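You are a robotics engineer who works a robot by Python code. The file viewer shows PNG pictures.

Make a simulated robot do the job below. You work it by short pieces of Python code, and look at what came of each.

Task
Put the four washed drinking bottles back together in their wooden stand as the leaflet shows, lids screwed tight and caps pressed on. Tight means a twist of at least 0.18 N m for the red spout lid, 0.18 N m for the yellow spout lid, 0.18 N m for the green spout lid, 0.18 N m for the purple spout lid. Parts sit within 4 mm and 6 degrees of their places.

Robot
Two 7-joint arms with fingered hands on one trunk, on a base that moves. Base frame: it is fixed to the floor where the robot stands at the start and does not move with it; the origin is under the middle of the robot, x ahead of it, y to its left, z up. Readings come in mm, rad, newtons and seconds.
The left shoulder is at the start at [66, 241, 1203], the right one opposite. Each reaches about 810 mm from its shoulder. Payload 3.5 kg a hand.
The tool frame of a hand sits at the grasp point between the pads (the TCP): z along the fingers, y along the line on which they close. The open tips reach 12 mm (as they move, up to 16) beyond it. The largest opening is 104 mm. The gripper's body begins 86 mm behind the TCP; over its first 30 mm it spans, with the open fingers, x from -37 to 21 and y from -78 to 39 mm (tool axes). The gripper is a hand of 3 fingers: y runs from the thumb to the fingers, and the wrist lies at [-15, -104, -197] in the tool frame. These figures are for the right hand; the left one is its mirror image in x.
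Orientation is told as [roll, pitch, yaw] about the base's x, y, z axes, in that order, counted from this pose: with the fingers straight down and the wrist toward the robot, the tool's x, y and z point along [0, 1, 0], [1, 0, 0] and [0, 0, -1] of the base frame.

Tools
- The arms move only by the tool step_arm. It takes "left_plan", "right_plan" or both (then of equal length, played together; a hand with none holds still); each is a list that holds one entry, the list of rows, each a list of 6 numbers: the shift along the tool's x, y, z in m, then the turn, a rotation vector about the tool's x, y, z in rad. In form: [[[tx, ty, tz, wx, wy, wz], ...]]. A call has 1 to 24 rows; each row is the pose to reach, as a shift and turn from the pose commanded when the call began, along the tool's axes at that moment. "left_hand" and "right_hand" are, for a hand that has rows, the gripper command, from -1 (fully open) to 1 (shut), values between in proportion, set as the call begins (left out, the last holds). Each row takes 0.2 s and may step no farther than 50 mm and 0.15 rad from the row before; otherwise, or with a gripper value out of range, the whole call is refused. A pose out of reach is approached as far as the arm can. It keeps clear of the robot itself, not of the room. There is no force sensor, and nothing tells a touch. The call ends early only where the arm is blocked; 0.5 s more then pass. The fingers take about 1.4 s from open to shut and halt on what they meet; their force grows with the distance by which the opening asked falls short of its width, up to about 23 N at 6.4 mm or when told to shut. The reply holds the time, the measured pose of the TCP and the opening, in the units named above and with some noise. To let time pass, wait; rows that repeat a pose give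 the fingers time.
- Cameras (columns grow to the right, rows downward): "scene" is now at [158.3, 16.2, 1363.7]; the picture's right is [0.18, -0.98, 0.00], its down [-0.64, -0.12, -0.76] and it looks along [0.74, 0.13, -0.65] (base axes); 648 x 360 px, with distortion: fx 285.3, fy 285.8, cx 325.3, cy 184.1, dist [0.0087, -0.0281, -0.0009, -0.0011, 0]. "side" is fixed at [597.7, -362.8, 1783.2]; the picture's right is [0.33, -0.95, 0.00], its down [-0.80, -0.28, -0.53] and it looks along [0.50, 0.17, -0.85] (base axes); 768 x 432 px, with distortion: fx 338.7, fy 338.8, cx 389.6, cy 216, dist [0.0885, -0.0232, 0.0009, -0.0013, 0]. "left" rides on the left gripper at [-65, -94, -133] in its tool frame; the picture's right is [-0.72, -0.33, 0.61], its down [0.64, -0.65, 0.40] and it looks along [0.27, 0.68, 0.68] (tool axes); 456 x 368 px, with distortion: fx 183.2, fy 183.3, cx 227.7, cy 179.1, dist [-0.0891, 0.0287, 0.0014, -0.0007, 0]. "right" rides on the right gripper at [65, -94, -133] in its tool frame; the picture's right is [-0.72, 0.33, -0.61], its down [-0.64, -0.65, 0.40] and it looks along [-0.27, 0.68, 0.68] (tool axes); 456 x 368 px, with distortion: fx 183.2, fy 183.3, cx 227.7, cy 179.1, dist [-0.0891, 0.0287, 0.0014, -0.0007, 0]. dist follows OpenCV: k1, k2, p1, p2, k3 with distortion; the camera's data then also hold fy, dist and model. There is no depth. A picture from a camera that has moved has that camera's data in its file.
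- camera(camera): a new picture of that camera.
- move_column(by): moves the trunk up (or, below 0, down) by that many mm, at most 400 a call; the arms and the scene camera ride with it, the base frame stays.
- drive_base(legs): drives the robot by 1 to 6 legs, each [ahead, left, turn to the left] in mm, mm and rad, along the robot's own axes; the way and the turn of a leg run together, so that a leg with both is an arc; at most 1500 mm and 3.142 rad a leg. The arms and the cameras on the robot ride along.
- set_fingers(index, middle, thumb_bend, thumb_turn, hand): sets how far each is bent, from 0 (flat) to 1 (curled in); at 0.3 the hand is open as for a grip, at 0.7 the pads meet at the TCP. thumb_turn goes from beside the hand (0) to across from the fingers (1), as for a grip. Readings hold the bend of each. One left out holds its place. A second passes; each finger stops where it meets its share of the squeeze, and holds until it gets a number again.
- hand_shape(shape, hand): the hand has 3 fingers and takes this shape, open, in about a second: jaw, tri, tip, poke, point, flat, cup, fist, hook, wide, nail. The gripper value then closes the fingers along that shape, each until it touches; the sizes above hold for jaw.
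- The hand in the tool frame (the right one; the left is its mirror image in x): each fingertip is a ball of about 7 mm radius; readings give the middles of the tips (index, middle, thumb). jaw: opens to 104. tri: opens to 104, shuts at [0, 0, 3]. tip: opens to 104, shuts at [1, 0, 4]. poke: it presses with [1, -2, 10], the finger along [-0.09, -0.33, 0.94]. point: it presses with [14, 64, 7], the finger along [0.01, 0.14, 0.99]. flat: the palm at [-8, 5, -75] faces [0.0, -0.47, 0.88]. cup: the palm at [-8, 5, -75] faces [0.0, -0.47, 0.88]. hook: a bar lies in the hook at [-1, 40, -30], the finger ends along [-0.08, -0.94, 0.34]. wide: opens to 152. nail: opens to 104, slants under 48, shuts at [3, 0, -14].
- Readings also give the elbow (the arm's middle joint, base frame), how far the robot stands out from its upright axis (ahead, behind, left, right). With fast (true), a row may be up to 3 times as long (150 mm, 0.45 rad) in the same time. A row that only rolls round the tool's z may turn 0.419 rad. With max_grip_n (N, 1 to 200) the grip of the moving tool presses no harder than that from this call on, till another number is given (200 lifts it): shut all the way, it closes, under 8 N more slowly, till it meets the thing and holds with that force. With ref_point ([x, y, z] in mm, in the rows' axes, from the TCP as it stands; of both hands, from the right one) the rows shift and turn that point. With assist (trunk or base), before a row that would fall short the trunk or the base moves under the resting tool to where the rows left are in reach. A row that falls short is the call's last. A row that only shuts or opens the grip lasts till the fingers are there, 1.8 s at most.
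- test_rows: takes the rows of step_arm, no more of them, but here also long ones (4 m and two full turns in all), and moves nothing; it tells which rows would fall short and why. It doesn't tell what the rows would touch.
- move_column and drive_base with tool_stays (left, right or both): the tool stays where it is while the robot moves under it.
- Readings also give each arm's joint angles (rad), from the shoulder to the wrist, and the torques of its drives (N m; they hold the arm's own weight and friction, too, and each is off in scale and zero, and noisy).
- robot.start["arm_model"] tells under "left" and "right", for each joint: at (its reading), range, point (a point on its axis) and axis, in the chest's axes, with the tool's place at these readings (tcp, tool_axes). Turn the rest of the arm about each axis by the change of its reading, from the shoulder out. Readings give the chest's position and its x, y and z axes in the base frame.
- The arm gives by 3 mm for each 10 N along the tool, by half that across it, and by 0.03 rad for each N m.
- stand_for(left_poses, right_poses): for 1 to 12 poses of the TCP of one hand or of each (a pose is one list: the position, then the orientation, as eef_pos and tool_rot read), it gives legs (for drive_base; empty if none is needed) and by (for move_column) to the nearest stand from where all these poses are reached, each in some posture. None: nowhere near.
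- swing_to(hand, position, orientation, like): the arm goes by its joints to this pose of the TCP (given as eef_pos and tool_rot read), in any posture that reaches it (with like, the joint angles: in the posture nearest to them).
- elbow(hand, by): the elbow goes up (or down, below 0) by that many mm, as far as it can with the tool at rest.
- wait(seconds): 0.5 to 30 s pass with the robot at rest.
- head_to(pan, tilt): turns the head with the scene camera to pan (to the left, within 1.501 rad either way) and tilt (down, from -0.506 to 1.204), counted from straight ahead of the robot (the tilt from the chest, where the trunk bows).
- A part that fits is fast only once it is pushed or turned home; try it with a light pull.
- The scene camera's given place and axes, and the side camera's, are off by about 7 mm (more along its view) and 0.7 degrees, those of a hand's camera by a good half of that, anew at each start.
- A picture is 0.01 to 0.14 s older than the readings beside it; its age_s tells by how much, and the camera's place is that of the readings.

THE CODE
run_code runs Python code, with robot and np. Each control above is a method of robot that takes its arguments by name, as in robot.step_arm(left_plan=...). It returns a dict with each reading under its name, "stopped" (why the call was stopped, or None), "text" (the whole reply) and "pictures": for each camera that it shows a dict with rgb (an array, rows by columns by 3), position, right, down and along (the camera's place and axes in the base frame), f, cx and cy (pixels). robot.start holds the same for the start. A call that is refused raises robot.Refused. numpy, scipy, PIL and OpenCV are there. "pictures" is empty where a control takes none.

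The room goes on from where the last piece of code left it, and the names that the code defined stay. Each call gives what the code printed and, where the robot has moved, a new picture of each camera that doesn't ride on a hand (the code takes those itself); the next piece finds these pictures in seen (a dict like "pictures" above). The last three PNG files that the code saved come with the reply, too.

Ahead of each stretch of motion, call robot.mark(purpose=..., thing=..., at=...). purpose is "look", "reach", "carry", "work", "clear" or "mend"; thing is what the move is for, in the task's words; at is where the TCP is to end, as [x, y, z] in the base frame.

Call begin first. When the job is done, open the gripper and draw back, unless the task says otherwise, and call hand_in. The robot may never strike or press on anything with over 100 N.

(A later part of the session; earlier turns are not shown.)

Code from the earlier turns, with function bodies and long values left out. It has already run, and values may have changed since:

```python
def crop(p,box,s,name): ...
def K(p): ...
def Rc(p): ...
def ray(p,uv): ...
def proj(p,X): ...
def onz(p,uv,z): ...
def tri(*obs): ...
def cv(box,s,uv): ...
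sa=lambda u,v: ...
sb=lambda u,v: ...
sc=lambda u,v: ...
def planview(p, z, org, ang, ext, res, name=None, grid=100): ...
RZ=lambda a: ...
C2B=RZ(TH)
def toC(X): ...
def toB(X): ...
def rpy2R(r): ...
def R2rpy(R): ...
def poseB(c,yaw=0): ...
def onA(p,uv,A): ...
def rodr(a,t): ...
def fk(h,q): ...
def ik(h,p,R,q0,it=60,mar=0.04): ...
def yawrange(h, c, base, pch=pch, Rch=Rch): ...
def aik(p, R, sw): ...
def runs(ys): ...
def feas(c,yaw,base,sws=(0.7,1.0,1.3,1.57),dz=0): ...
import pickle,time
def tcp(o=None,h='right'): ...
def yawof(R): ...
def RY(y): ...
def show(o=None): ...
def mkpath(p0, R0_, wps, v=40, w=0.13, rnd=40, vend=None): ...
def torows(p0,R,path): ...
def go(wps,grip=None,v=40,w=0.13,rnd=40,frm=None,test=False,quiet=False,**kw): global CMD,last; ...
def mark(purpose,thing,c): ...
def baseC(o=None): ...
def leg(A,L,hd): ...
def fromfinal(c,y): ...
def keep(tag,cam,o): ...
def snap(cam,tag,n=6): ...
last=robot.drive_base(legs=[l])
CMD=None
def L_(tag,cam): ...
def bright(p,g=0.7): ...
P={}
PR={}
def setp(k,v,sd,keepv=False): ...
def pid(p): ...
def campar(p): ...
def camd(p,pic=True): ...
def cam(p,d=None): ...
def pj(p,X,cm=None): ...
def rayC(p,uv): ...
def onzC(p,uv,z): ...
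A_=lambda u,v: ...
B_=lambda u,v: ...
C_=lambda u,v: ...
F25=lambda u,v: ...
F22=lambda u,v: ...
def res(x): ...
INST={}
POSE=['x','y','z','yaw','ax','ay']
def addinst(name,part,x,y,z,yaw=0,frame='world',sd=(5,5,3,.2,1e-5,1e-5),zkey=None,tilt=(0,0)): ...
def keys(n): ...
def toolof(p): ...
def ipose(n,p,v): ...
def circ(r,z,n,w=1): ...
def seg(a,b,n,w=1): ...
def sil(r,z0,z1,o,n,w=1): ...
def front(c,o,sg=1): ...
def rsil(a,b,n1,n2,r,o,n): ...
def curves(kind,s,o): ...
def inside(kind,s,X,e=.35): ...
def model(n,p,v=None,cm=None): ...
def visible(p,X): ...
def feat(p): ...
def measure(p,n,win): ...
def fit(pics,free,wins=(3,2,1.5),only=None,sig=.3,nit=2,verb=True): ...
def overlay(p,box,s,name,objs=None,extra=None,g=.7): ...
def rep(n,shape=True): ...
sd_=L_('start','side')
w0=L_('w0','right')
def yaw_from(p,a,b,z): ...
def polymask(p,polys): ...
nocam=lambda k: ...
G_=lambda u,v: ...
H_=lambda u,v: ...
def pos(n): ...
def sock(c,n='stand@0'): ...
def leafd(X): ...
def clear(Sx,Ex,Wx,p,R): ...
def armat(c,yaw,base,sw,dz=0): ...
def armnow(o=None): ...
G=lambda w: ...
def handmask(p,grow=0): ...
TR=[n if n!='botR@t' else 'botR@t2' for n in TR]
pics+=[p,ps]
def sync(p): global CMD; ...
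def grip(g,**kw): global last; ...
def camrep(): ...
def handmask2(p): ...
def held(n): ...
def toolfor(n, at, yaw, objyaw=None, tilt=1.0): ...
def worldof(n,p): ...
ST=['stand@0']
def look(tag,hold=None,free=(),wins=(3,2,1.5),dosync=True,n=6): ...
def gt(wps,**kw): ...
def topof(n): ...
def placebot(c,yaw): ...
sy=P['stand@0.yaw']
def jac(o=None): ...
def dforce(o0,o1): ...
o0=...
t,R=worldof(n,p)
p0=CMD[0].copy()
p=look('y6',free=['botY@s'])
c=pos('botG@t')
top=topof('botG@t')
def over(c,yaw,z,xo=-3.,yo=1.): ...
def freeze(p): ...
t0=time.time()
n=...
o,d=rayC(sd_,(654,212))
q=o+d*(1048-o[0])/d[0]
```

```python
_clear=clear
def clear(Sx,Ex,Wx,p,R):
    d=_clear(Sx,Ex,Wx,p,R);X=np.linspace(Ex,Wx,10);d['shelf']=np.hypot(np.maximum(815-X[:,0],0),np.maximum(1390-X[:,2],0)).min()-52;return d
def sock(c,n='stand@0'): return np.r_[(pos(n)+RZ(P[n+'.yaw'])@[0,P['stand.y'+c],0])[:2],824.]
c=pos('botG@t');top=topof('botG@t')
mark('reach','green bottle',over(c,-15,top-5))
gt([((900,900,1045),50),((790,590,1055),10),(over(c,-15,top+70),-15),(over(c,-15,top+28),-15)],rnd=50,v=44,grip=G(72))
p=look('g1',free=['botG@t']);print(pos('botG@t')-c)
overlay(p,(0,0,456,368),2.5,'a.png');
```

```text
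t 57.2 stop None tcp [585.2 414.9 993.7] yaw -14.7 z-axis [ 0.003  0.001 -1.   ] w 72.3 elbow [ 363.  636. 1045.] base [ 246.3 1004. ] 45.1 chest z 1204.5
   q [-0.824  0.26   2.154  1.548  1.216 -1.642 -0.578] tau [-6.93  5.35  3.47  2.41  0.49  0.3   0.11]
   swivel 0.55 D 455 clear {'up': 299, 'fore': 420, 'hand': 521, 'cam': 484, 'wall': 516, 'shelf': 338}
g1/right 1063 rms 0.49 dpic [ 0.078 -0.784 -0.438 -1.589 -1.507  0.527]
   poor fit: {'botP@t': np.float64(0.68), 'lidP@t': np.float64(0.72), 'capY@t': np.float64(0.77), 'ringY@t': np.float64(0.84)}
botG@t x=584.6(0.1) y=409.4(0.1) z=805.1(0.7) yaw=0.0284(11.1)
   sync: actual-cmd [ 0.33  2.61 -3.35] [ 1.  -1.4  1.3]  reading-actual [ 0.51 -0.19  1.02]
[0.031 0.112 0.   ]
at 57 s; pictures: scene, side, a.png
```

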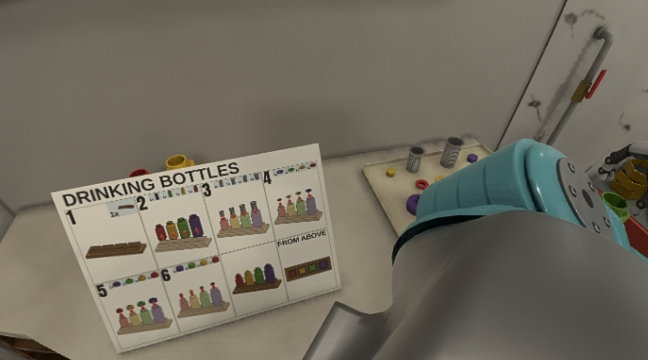

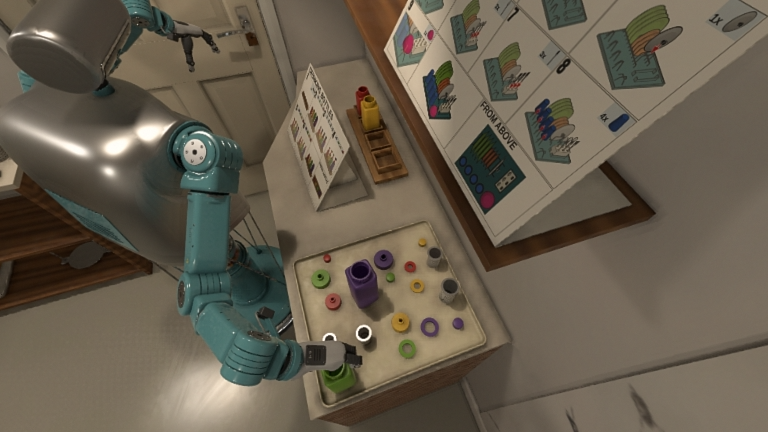

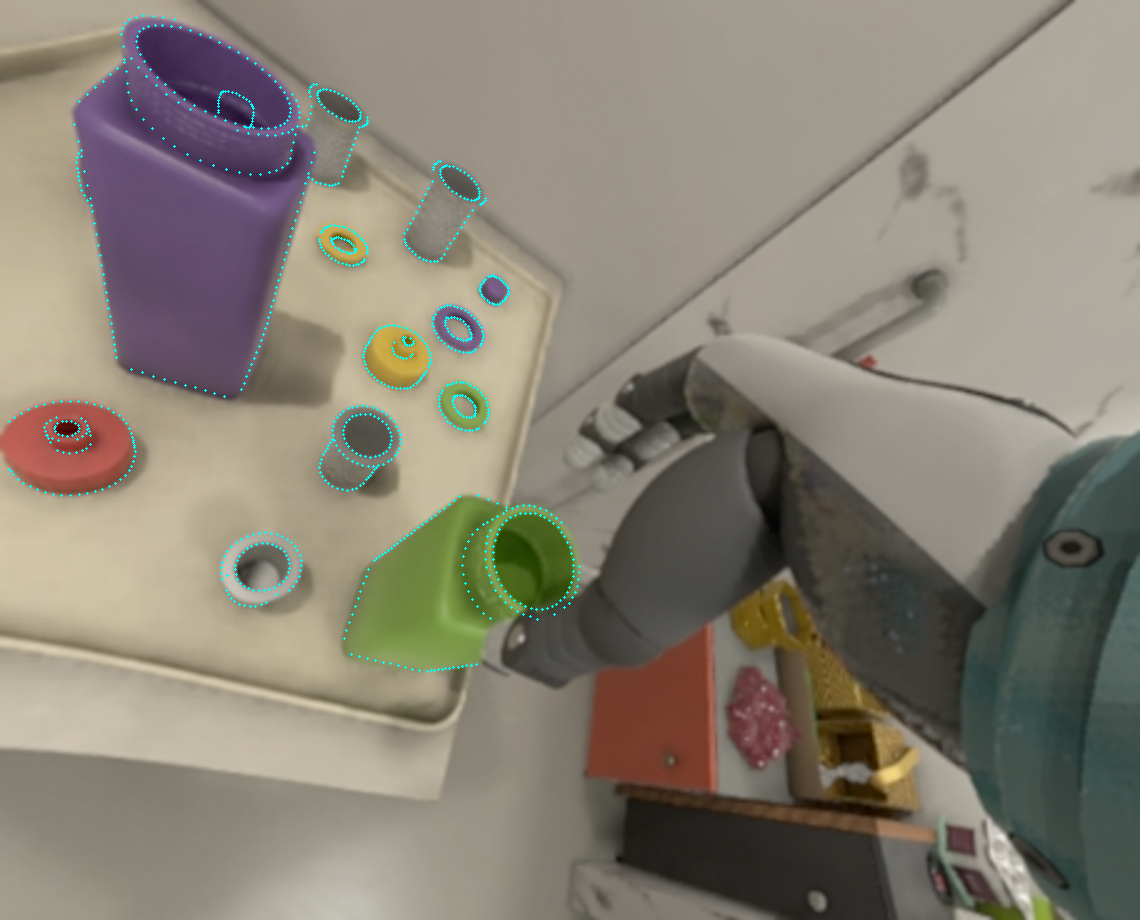

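```python
STEPS=np.r_[np.arange(.7,12,.7),np.arange(12,60,2),np.arange(60,260,4),np.arange(260,520,8)]
pics.append(p)
c=pos('botG@t');top=topof('botG@t')
gt([(over(c,-15,top+15),-15),(over(c,-15,top-5),-15)],v=20,rnd=5)
grip(1.0)
mark('carry','green bottle',sock('G')+[0,0,159])
p0=CMD[0].copy()
gt([(p0+[0,0,95],-15),((790,460,1070),-5),((850,680,1070),25),((915,900,1050),55),((925,975,1040),62)],v=40,rnd=40);print(last['right_fingertips'])
addinst('botG@h','botG',-3,1,P['botG.H']-5,yaw=.06-np.radians(-15),frame='hand',sd=(2,2,1.5,.1,.05,.05));TR.remove('botG@t')
p=look('g2','botG@h',wins=(4,3,2,1.5))
overlay(p,(60,60,300,340),4,'a.png');
```

```text
t 58.2 stop None tcp [583.7 411.2 964.1] yaw -14.7 z-axis [ 0.003  0.001 -1.   ] w 72.3 elbow [ 364.  643. 1037.] base [ 246.3 1004. ] 45.1 chest z 1204.5
   q [-0.782  0.239  2.115  1.525  1.194 -1.593 -0.627] tau [-6.92  4.91  3.44  2.71  0.61  0.29  0.11]
   swivel 0.55 D 459 clear {'up': 299, 'fore': 410, 'hand': 519, 'cam': 480, 'wall': 516, 'shelf': 354}
   grip t 60.3 w 36.4 [[5.8, 23.5, 4.0], [-11.2, 24.7, 4.2], [-0.3, -29.2, 2.4]] None
t 65.4 stop None tcp [ 926.   971.6 1040.6] yaw 61.8 z-axis [-0.003  0.003 -1.   ] w 34.6 elbow [ 689.  682. 1198.] base [ 246.3 1004. ] 45.1 chest z 1205.6
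   q [-0.71   1.534  0.974  1.676  1.709 -1.077 -0.239] tau [ 5.09  7.82  5.67 -0.43  0.29  0.47  0.17]
   swivel 1.36 D 431 clear {'up': 241, 'fore': 171, 'hand': 122, 'cam': 101, 'wall': 107, 'shelf': 100}
[[5.8, 23.5, 4.0], [-11.2, 24.7, 4.2], [-0.3, -29.2, 2.4]]
g2/right 728 rms 0.42 dpic [-0.205 -0.124  0.491  0.503  1.736 -0.222]
botG@h x=-0.4(0.2) y=-2.3(0.2) z=159.7(0.7) yaw=0.3250(9.0) ax=0.0176(3.0) ay=-0.0185(1.8)
   sync: actual-cmd [ 1.6  -3.9   0.21] [ 3.4  1.6 -6.3]  reading-actual [-0.56  0.49  0.39]
at 65 s; pictures: scene, side, a.png
```

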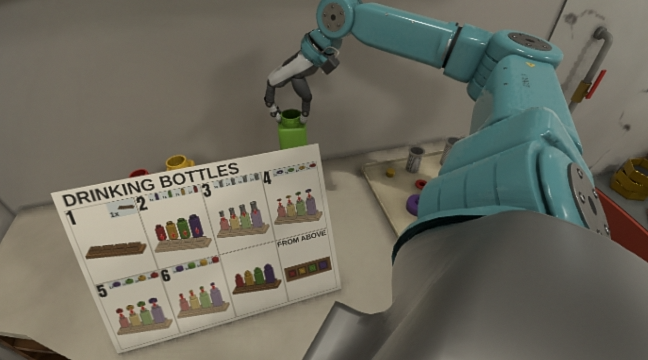

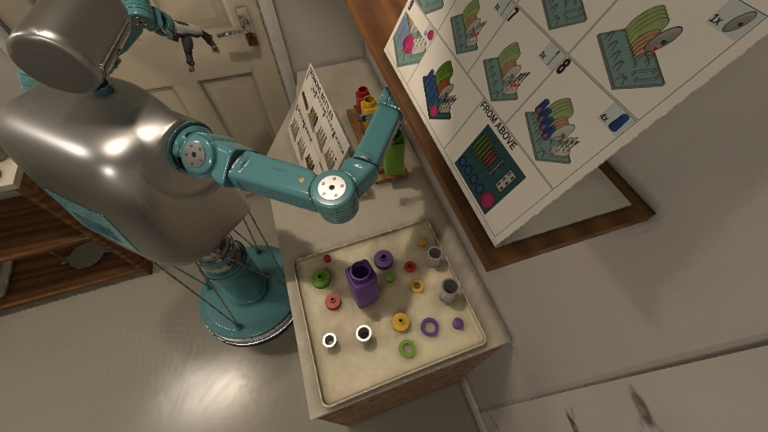

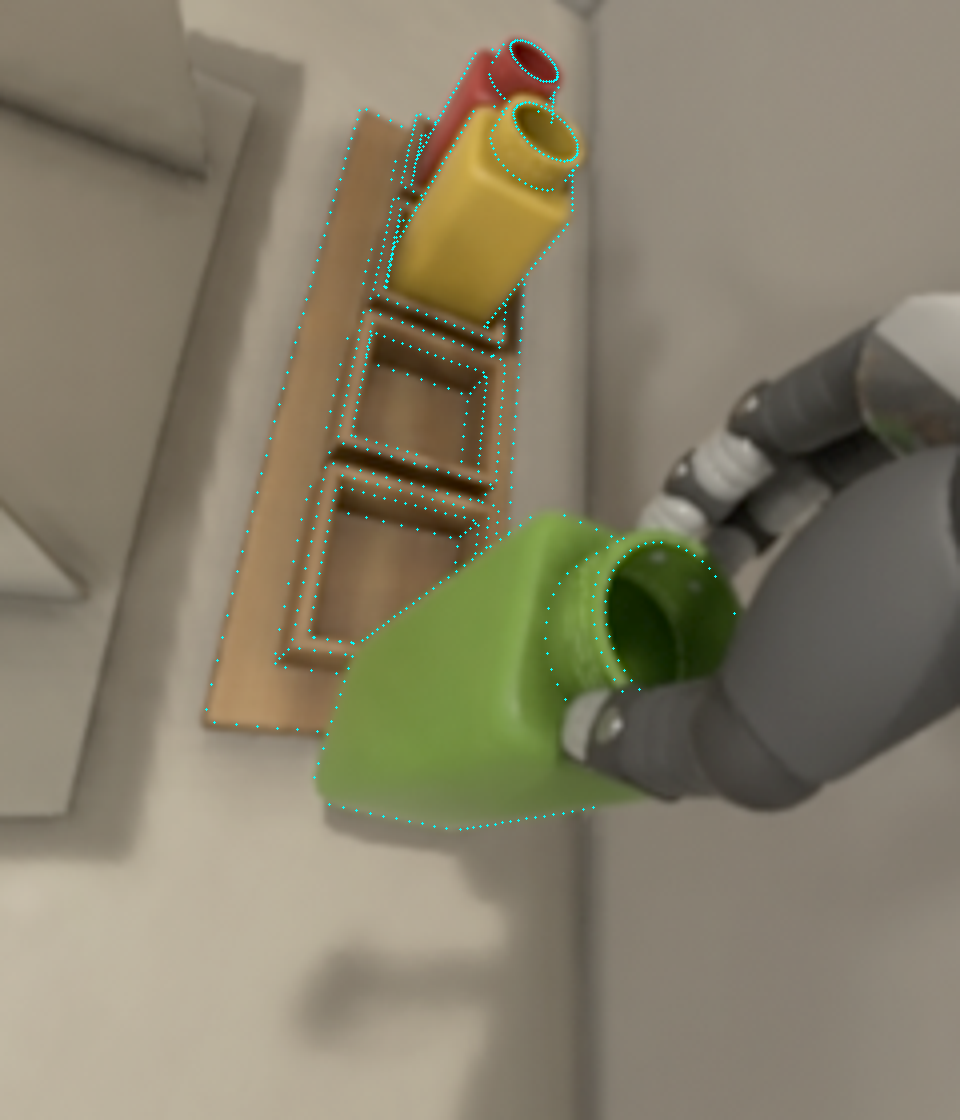

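```python
freeze(p);pics.append(p)
def tighten(n,f=(.3,.3,.5,.01,.003,.003)):
    for k,s in zip(POSE,f):PR[n+'.'+k]=(P[n+'.'+k],s)
def abovesock(c,yaw):
    n='bot%s@h'%c;sy=P['stand@0.yaw'];tighten(n)
    T=toolfor(n,sock(c)+[0,0,37],yaw,sy)
    gt([(T[0]+[0,-12,18],T[1]),T],v=30,rnd=15)
    p=look(c+'over',n);t,R=worldof(n,p);e=t-sock(c);print('offset',e,R[:,2],(np.degrees(np.arctan2(R[1,0],R[0,0])-sy)+45)%90-45)
    overlay(p,(90,130,270,310),6,'a.png');return p
p=abovesock('G',70)
```

```text
t 67.4 stop None tcp [ 922.8 1146.6 1024.2] yaw 71.3 z-axis [ 0.019  0.008 -1.   ] w 34.6 elbow [ 750.  809. 1268.] base [ 246.3 1004. ] 45.1 chest z 1204.7
   q [-0.913  2.079  0.862  1.484  1.965 -0.712 -0.22 ] tau [ 9.52  4.14  5.12 -2.05  0.29  0.49  0.19]
   swivel 1.85 D 467 clear {'up': 194, 'fore': 147, 'hand': 119, 'cam': 84, 'wall': 98, 'shelf': 83}
Gover/right 754 rms 0.44 dpic [-0.519 -0.143  0.408 -1.041  0.111 -0.762]
botG@h x=0.1(0.2) y=-2.5(0.2) z=159.5(0.4) yaw=0.3227(6.4) ax=0.0175(1.7) ay=-0.0215(1.3)
   sync: actual-cmd [-1.5   1.66  2.57] [-3.   1.3  3.2]  reading-actual [-0.35  0.78  0.97]
offset [-2.214  1.175 39.742] [0.004 0.002 1.   ] 0.051170425209335235
at 67 s; pictures: scene, side, a.png
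```

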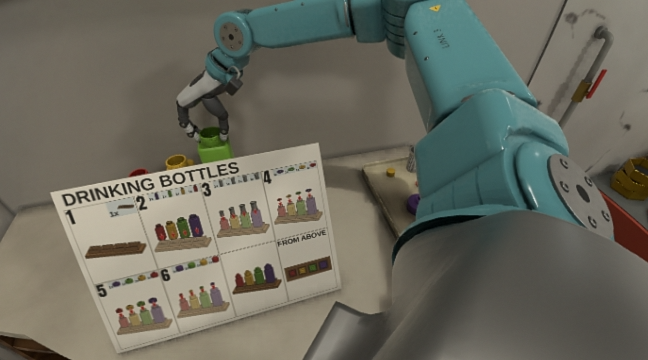

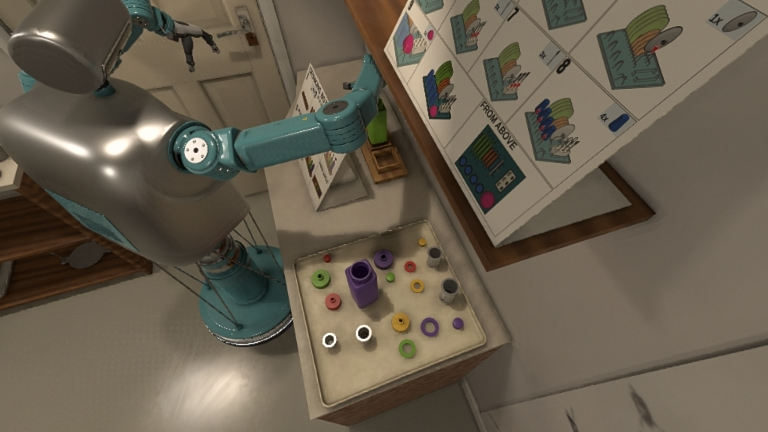

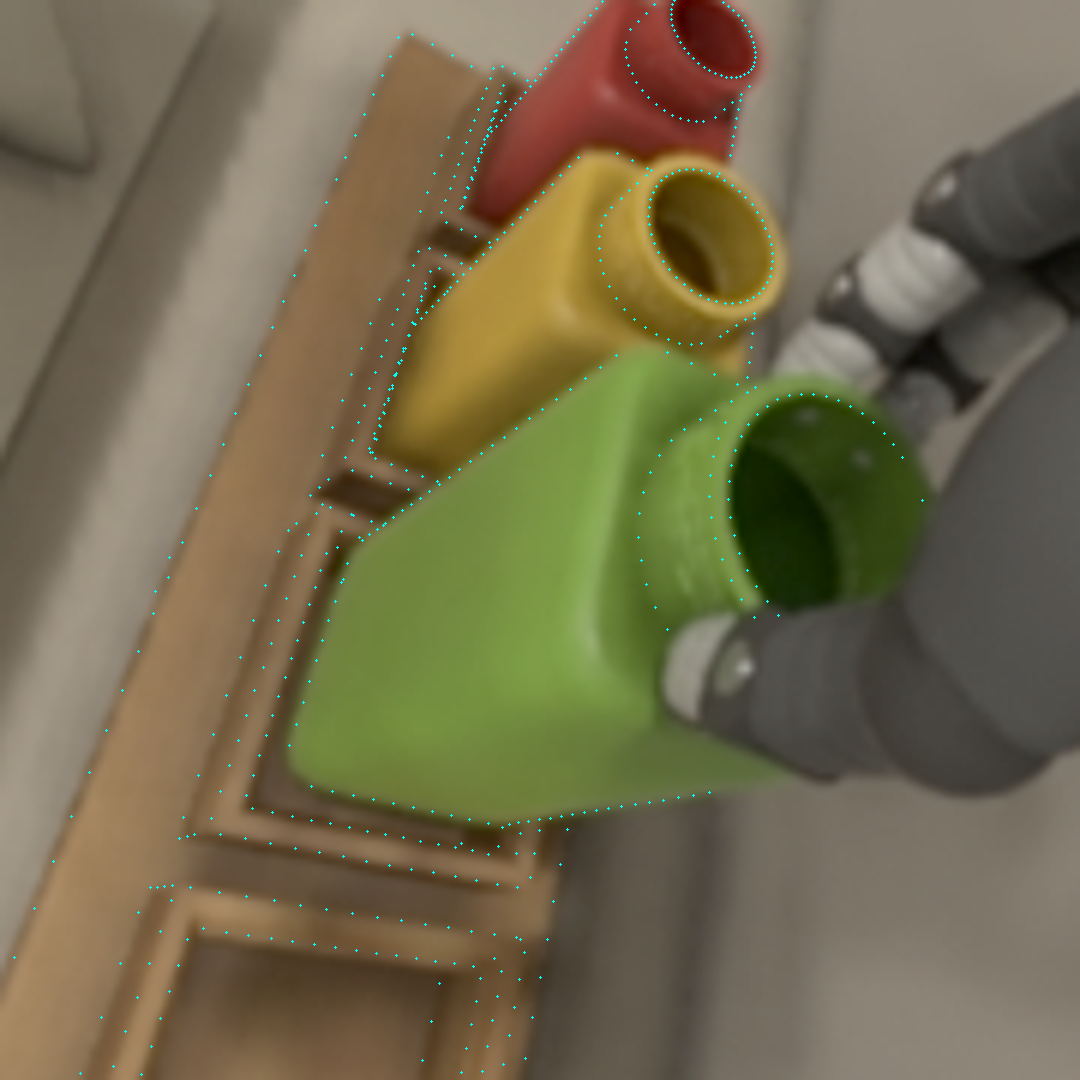

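```python
def insertbot(c,p,bias=(-1.3,0)):
    n='bot%s@h'%c;t,R=worldof(n,p);e=t-sock(c);d=np.array(bias)-e[:2];zf=CMD[0][2]-e[2];o0=last;R=CMD[1];xy=CMD[0][:2]+d
    go([(np.r_[xy,zf+33],R),(np.r_[xy,zf+21],R)],v=6,rnd=1);print('lag',tcp()[0]-CMD[0],'force',dforce(o0,last))
    if tcp()[0][2]-CMD[0][2]>3.2:return False
    o0=last;go([(np.r_[xy,zf-1.2],R)],v=8);print('lag',tcp()[0]-CMD[0],'force',dforce(o0,last))
    return tcp()[0][2]-CMD[0][2]<4
def leavebot(c,w):
    mark('clear',NAME[c]+' bottle',CMD[0]+[-8,-70,65]);grip(G(w));p0=CMD[0].copy()
    gt([(p0+[0,0,35],CMD[1]),(p0+[-8,-70,60],60)],v=35,rnd=20)
    n='bot%s@s'%c;addinst(n,'bot'+c,*sock(c),yaw=P['stand@0.yaw'],sd=(2,2,1,.05,1e-5,1e-5));ST.append(n)
    p=look(c+'out',free=[n]);print(pos(n)-sock(c));pics.append(p);overlay(p,(40,40,300,340),3.5,'a.png');return p
NAME=dict(R='red',Y='yellow',G='green',P='purple')
freeze(p);pics.append(p)
if insertbot('G',p):p=leavebot('G',68)
```

```text
t 68.9 stop None tcp [ 923.4 1145.6 1004.2] yaw 71.3 z-axis [ 0.019  0.008 -1.   ] w 34.6 elbow [ 750.  816. 1273.] base [ 246.3 1004. ] 45.1 chest z 1207.5
   q [-0.948  2.091  0.819  1.475  1.99  -0.642 -0.25 ] tau [ 9.68  3.73  5.38 -2.25  0.3   0.43  0.18]
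lag [-0.646  0.964 -0.286] force [ 0.213  0.859 -0.988]
t 70.4 stop None tcp [ 923.5 1145.5  985.9] yaw 71.2 z-axis [ 0.025  0.011 -1.   ] w 35.0 elbow [ 749.  820. 1268.] base [ 246.4 1004.1] 45.1 chest z 1207.6
   q [-0.962  2.107  0.766  1.475  2.019 -0.572 -0.272] tau [ 7.2   3.47  3.34 -1.8   0.23 -0.04  0.12]
lag [-0.489  0.84   3.614] force [-0.032 -0.223  5.083]
   grip t 71.9 w 69.2 [[7.0, 40.7, 4.1], [-11.4, 41.6, 4.1], [0.0, -41.5, 2.4]] None
t 73.4 stop None tcp [ 915.1 1073.7 1041.4] yaw 60.2 z-axis [ 0.     0.002 -1.   ] w 68.7 elbow [ 724.  748. 1271.] base [ 246.3 1004. ] 45.1 chest z 1207.5
   q [-0.576  1.885  0.606  1.691  1.763 -0.777  0.051] tau [ 6.66  8.29  5.58 -2.4   0.32  0.28  0.07]
   swivel 1.76 D 428 clear {'up': 233, 'fore': 155, 'hand': 114, 'cam': 95, 'wall': 121, 'shelf': 82}
Gout/right 815 rms 0.42 dpic [ 0.249 -0.469 -1.334 -0.193  1.599  0.783]
botG@s x=928.8(0.3) y=1143.6(0.3) z=824.8(0.4) yaw=0.0037(12.0)
   sync: actual-cmd [-0.25 -1.07 -1.81] [ 2.  -3.2  0.8]  reading-actual [-0.63  0.12  0.93]
[0.871 0.12  0.834]
at 73 s; pictures: scene, side, a.png
```

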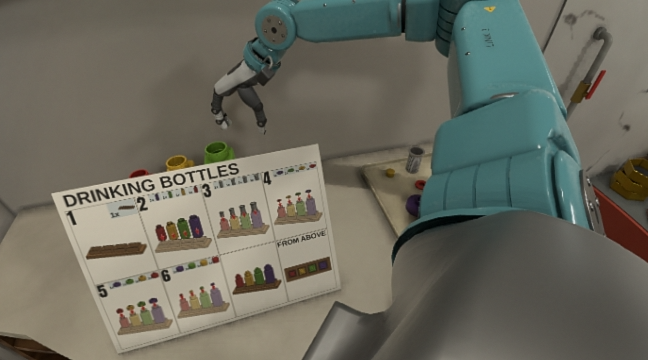

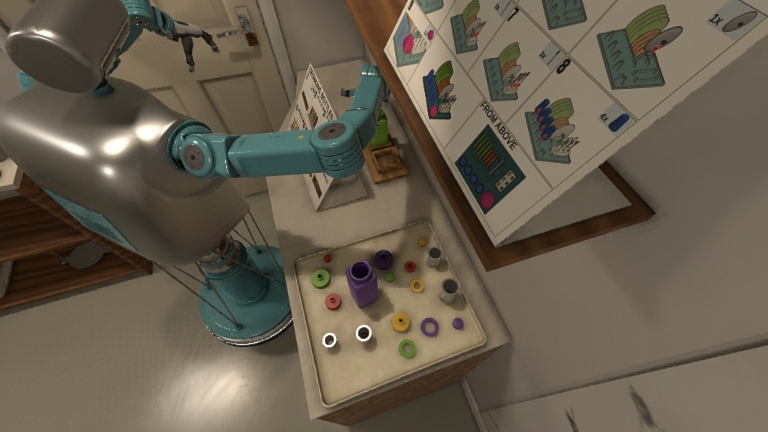

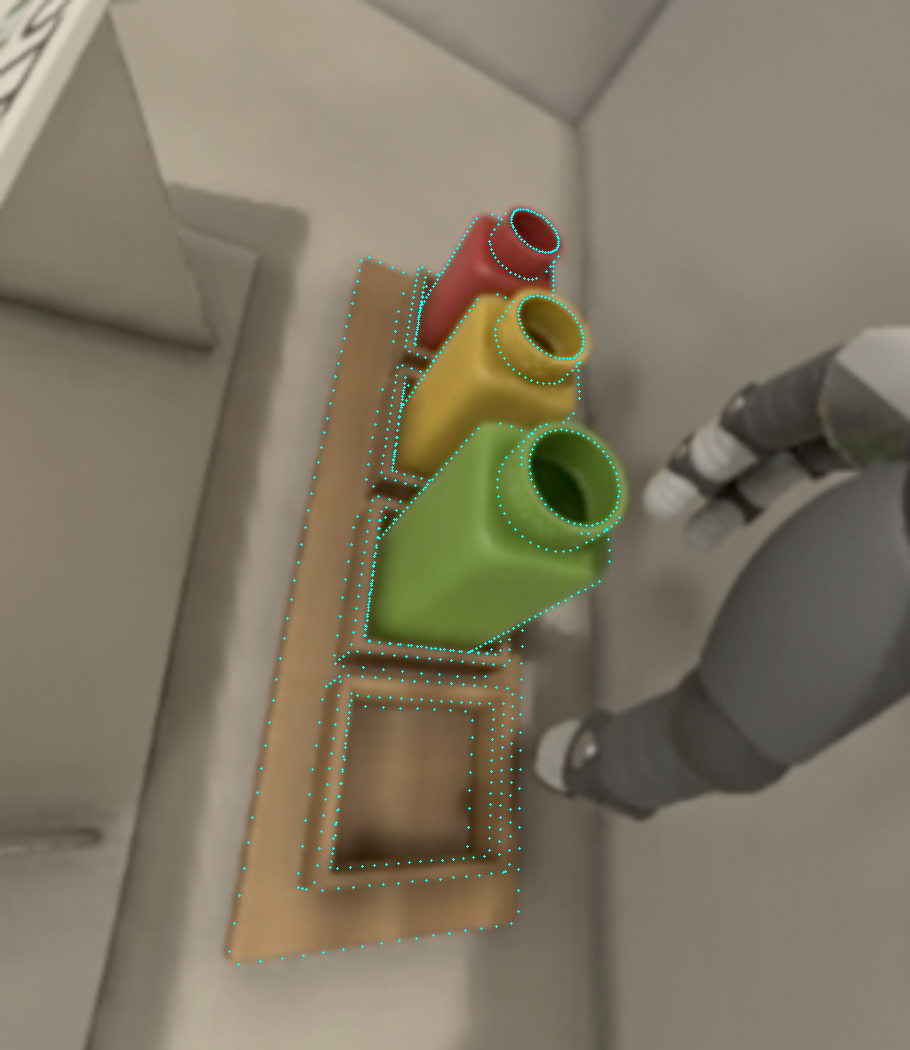

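```python
c=pos('botP@t');top=topof('botP@t');y=55
mark('reach','purple bottle',over(c,y,top-5))
gt([((890,880,1055),57),(over(c,y,top+60),y),(over(c,y,top+28),y)],rnd=40,grip=G(76))
p=look('p1',free=['botP@t']);d=pos('botP@t')-c;print(d)
overlay(p,(0,0,456,368),2.5,'a.png');
```

```text
t 77.1 stop None tcp [ 700.2  599.8 1019.2] yaw 55.1 z-axis [ 0.001 -0.002 -1.   ] w 76.8 elbow [ 431.  605. 1081.] base [ 246.3 1004. ] 45.1 chest z 1206.9
   q [-0.894  0.51   1.831  1.726  1.749 -1.85  -1.007] tau [-4.74  5.58  3.93  1.05  0.6   0.14  0.16]
   swivel 0.74 D 421 clear {'up': 302, 'fore': 412, 'hand': 332, 'cam': 409, 'wall': 345, 'shelf': 185}
p1/right 1344 rms 0.47 dpic [ 0.685 -0.218  0.592  1.283  1.857  0.634]
   poor fit: {'botP@t': np.float64(0.63)}
botP@t x=702.6(0.2) y=597.3(0.1) z=805.1(0.7) yaw=0.2311(7.4)
   sync: actual-cmd [-0.01  0.82  1.83] [ 0.8 -1.6 -0.7]  reading-actual [0.19 0.9  0.99]
[-0.432  0.03   0.   ]
at 77 s; pictures: scene, side, a.png
```

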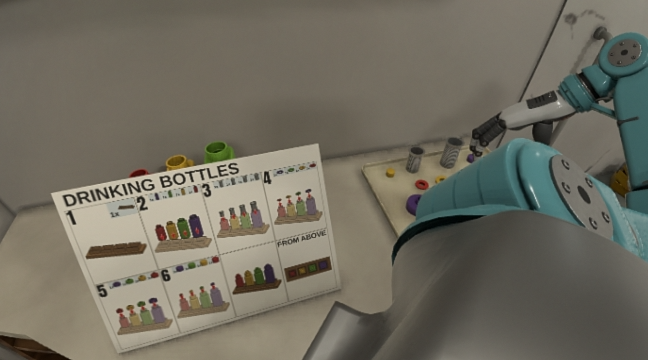

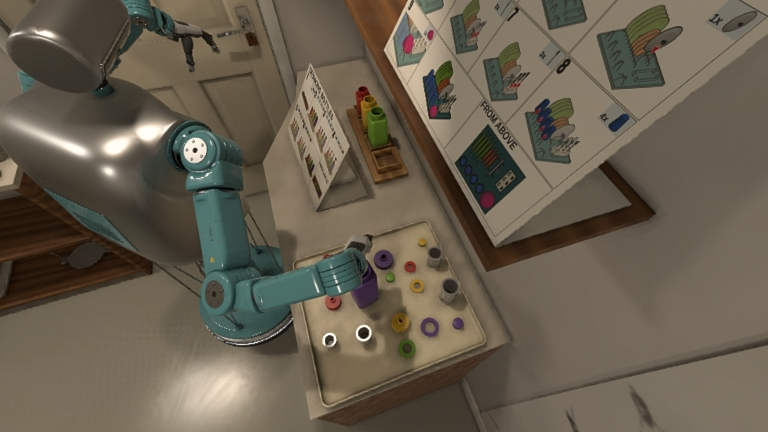

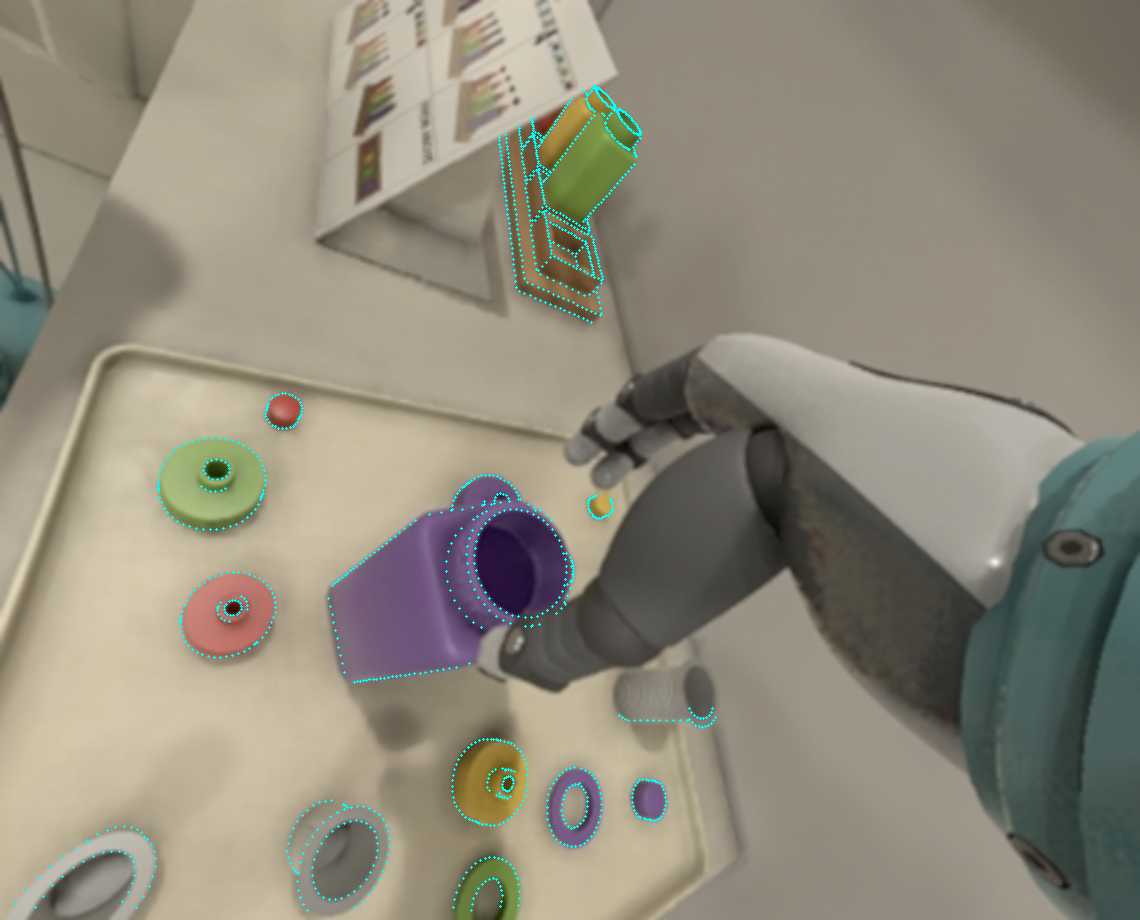

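```python
pics.append(p)
c=pos('botP@t');top=topof('botP@t')
gt([(over(c,y,top+15),y),(over(c,y,top-5),y)],v=20,rnd=5)
grip(1.0)
mark('carry','purple bottle',sock('P')+[0,0,179])
p0=CMD[0].copy()
gt([(p0+[0,0,75],y),((890,850,1065),48),((925,985,1055),44)],v=40,rnd=35);print(last['right_fingertips'])
addinst('botP@h','botP',-3,1,P['botP.H']-5,yaw=.22-np.radians(y),frame='hand',sd=(2,2,1.5,.1,.05,.05));TR.remove('botP@t')
p=look('p2','botP@h',wins=(4,3,2,1.5));overlay(p,(40,60,300,340),4,'b.png');freeze(p);pics.append(p)
p=abovesock('P',43)
```

```text
t 78.2 stop None tcp [700.9 599.  983.3] yaw 55.1 z-axis [ 0.001 -0.002 -1.   ] w 76.8 elbow [ 423.  617. 1064.] base [ 246.3 1004. ] 45.1 chest z 1206.9
   q [-0.845  0.468  1.751  1.719  1.691 -1.808 -1.073] tau [-4.04  5.31  4.    1.45  0.75  0.07  0.12]
   swivel 0.75 D 423 clear {'up': 302, 'fore': 403, 'hand': 328, 'cam': 401, 'wall': 344, 'shelf': 212}
   grip t 79.9 w 44.9 [[5.5, 27.6, 4.1], [-10.1, 27.6, 3.9], [0.4, -32.9, 3.3]] None
t 83.4 stop None tcp [ 925.3  986.2 1054.6] yaw 44.0 z-axis [-0.002 -0.005 -1.   ] w 40.2 elbow [ 691.  684. 1208.] base [ 246.3 1004. ] 45.1 chest z 1207.7
   q [-0.784  1.553  1.073  1.806  1.436 -1.112  0.269] tau [ 5.4   6.76  6.17 -0.78  0.11  0.56  0.13]
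   swivel 1.37 D 405 clear {'up': 243, 'fore': 165, 'hand': 122, 'cam': 108, 'wall': 135, 'shelf': 86}
[[6.9, 27.3, 3.9], [-11.3, 26.5, 3.9], [0.4, -32.9, 3.3]]
p2/right 826 rms 0.41 dpic [ 0.08  -0.124  0.464  1.848  2.073  0.7  ]
botP@h x=0.4(0.3) y=-1.3(0.4) z=177.8(0.6) yaw=-0.7785(11.3) ax=0.0006(2.4) ay=-0.0147(2.1)
   sync: actual-cmd [ 0.26 -1.29 -1.65] [-2.8  0.7 -1. ]  reading-actual [0.04 2.46 1.25]
t 84.9 stop None tcp [ 925.3 1053.4 1039.6] yaw 44.0 z-axis [ 0.008 -0.008 -1.   ] w 40.2 elbow [ 722.  728. 1235.] base [ 246.3 1004. ] 45.1 chest z 1207.7
   q [-0.85   1.758  0.997  1.777  1.391 -0.97   0.469] tau [ 6.51  6.01  5.91 -1.88  0.04  0.49  0.1 ]
   swivel 1.57 D 411 clear {'up': 224, 'fore': 144, 'hand': 116, 'cam': 92, 'wall': 137, 'shelf': 100}
Pover/right 815 rms 0.44 dpic [ 0.049  0.221 -0.561 -0.572  2.052 -0.547]
botP@h x=1.2(0.2) y=-1.5(0.2) z=176.9(0.4) yaw=-0.7819(6.7) ax=-0.0001(1.6) ay=-0.0173(1.3)
   sync: actual-cmd [-0.98  1.35 -0.01] [ 5.5  3.5 -2. ]  reading-actual [-0.27  1.54  0.86]
offset [-2.313  2.732 37.787] [ 0.005 -0.008  1.   ] -0.31094044281093147
at 85 s; pictures: scene, side, b.png, a.png
```

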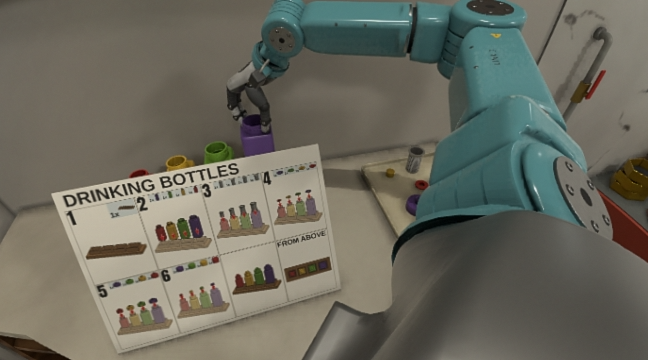

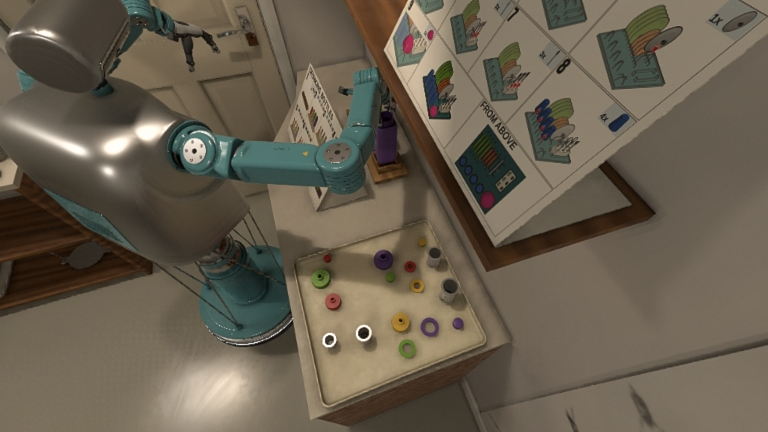

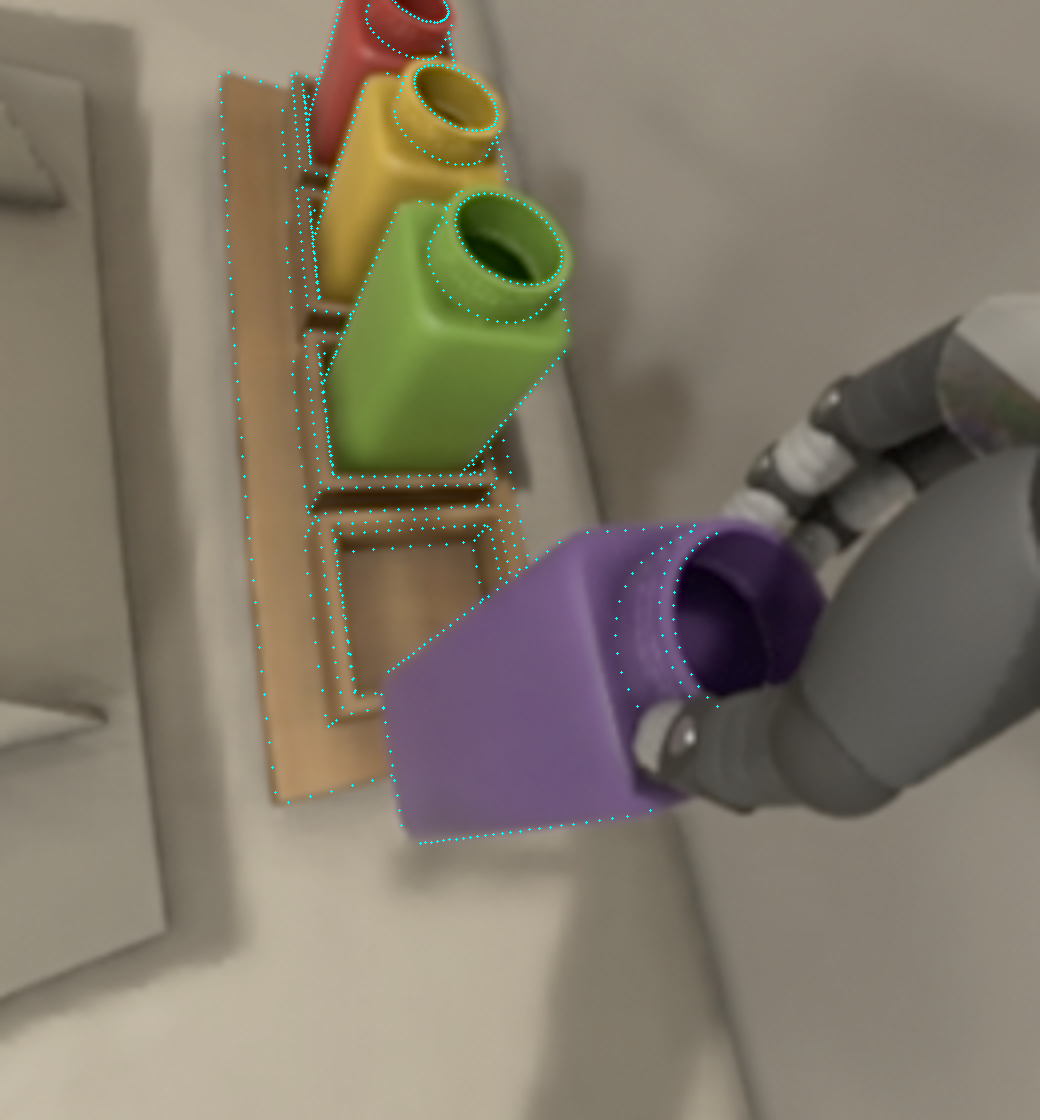

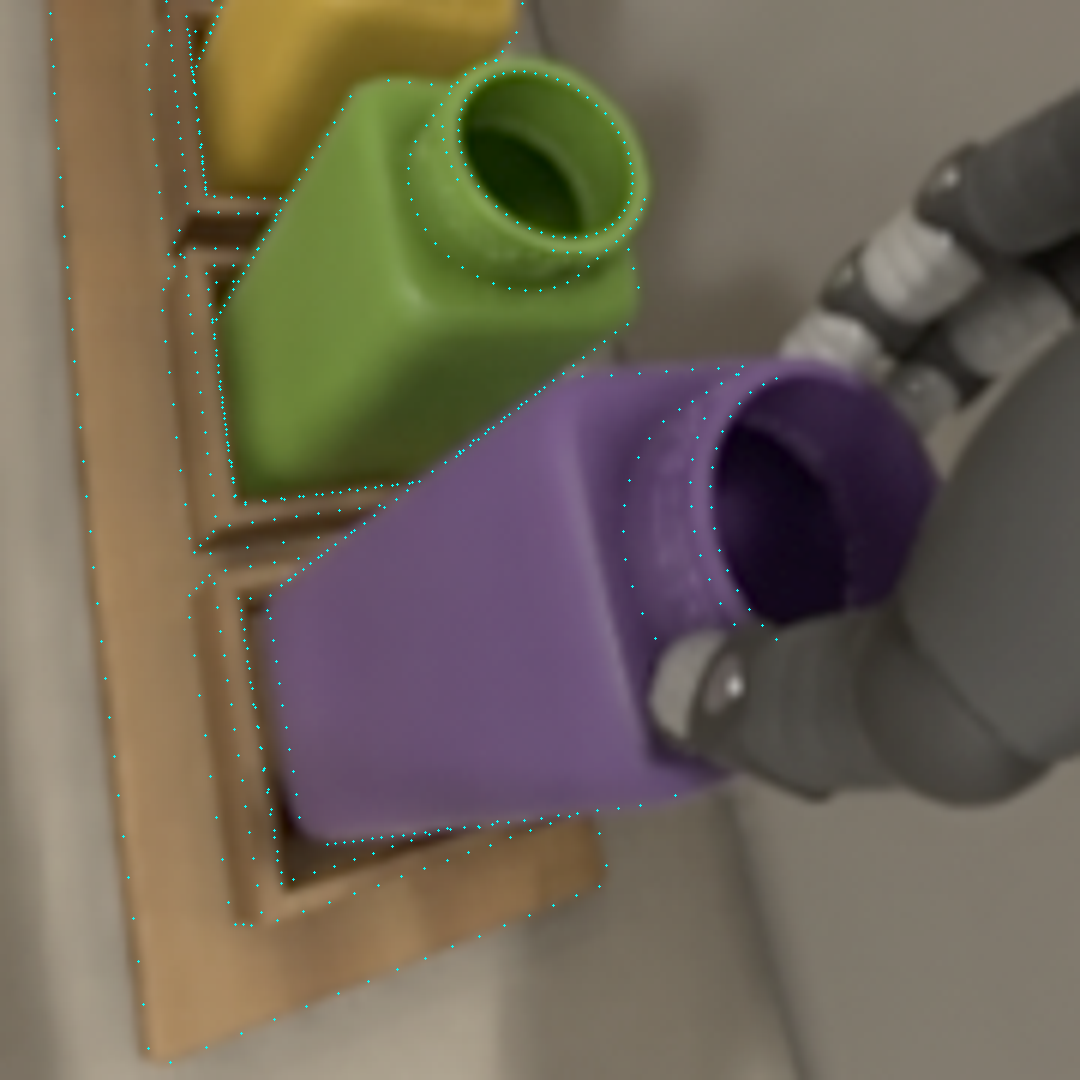

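```python
freeze(p);pics.append(p)
def insertbot(c,p,bias=(-1.3,0)):
    n='bot%s@h'%c;t,R=worldof(n,p);e=t-sock(c);d=np.array(bias)-e[:2];zf=CMD[0][2]-e[2];o0=last;R=CMD[1];xy=CMD[0][:2]+d
    go([(np.r_[xy,zf+33],R),(np.r_[xy,zf+21],R)],v=6,rnd=1);print('lag',tcp()[0]-CMD[0],'force',dforce(o0,last))
    if tcp()[0][2]-CMD[0][2]>3.2:return False
    o0=last;go([(np.r_[xy,zf+.5],R)],v=8);print('lag',tcp()[0]-CMD[0],'force',dforce(o0,last))
    return tcp()[0][2]-CMD[0][2]<4.5
if insertbot('P',p):
    mark('clear','purple bottle',CMD[0]+[-8,-70,55]);grip(G(72));p0=CMD[0].copy()
    gt([(p0+[0,0,35],CMD[1]),(p0+[-12,-80,50],50)],v=35,rnd=20)
    n='botP@s';addinst(n,'botP',*sock('P'),yaw=P['stand@0.yaw'],sd=(2,2,1,.05,1e-5,1e-5));ST.append(n)
    p=look('Pout',free=[n]);print(pos(n)-sock('P'));pics.append(p);overlay(p,(40,20,300,340),3.5,'a.png')
```

```text
t 86.2 stop None tcp [ 926.  1049.8 1022.2] yaw 44.0 z-axis [ 0.005 -0.008 -1.   ] w 40.1 elbow [ 719.  727. 1232.] base [ 246.3 1004. ] 45.1 chest z 1207.7
   q [-0.873  1.747  0.97   1.78   1.37  -0.925  0.476] tau [ 6.65  6.28  5.78 -1.44 -0.15  0.54  0.18]
lag [-0.562  0.656  0.245] force [-0.744 -0.561  0.445]
t 87.5 stop None tcp [ 925.3 1051.  1002. ] yaw 44.1 z-axis [ 0.006 -0.006 -1.   ] w 40.1 elbow [ 719.  728. 1231.] base [ 246.2 1004. ] 45.1 chest z 1207.8
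   q [-0.902  1.751  0.941  1.782  1.339 -0.869  0.501] tau [ 5.46  5.56  4.44 -1.59 -0.14  0.14  0.15]
lag [-1.212  1.932  0.545] force [-0.065  0.742  2.693]
   grip t 89.1 w 72.9 [[6.0, 43.0, 3.8], [-10.5, 43.6, 3.6], [0.2, -44.1, 2.9]] None
t 90.5 stop None tcp [ 914.3  970.5 1053.3] yaw 50.2 z-axis [ 0.002 -0.004 -1.   ] w 72.2 elbow [ 682.  673. 1193.] base [ 246.3 1004. ] 45.1 chest z 1207.7
   q [-0.7    1.484  1.03   1.824  1.496 -1.14   0.101] tau [ 4.8   7.6   5.3  -0.64  0.15  0.29  0.12]
   swivel 1.30 D 401 clear {'up': 247, 'fore': 169, 'hand': 113, 'cam': 104, 'wall': 138, 'shelf': 86}
Pout/right 779 rms 0.43 dpic [-0.885 -0.238  0.196  0.989 -0.238  0.672]
botP@s x=926.9(0.3) y=1047.1(0.3) z=825.4(0.4) yaw=-0.0124(13.0)
   sync: actual-cmd [-0.13  0.49  0.81] [-3.4 -4.1  2.2]  reading-actual [-0.13  0.93  1.04]
[-0.212 -0.966  1.392]
at 90 s; pictures: scene, side, a.png
```

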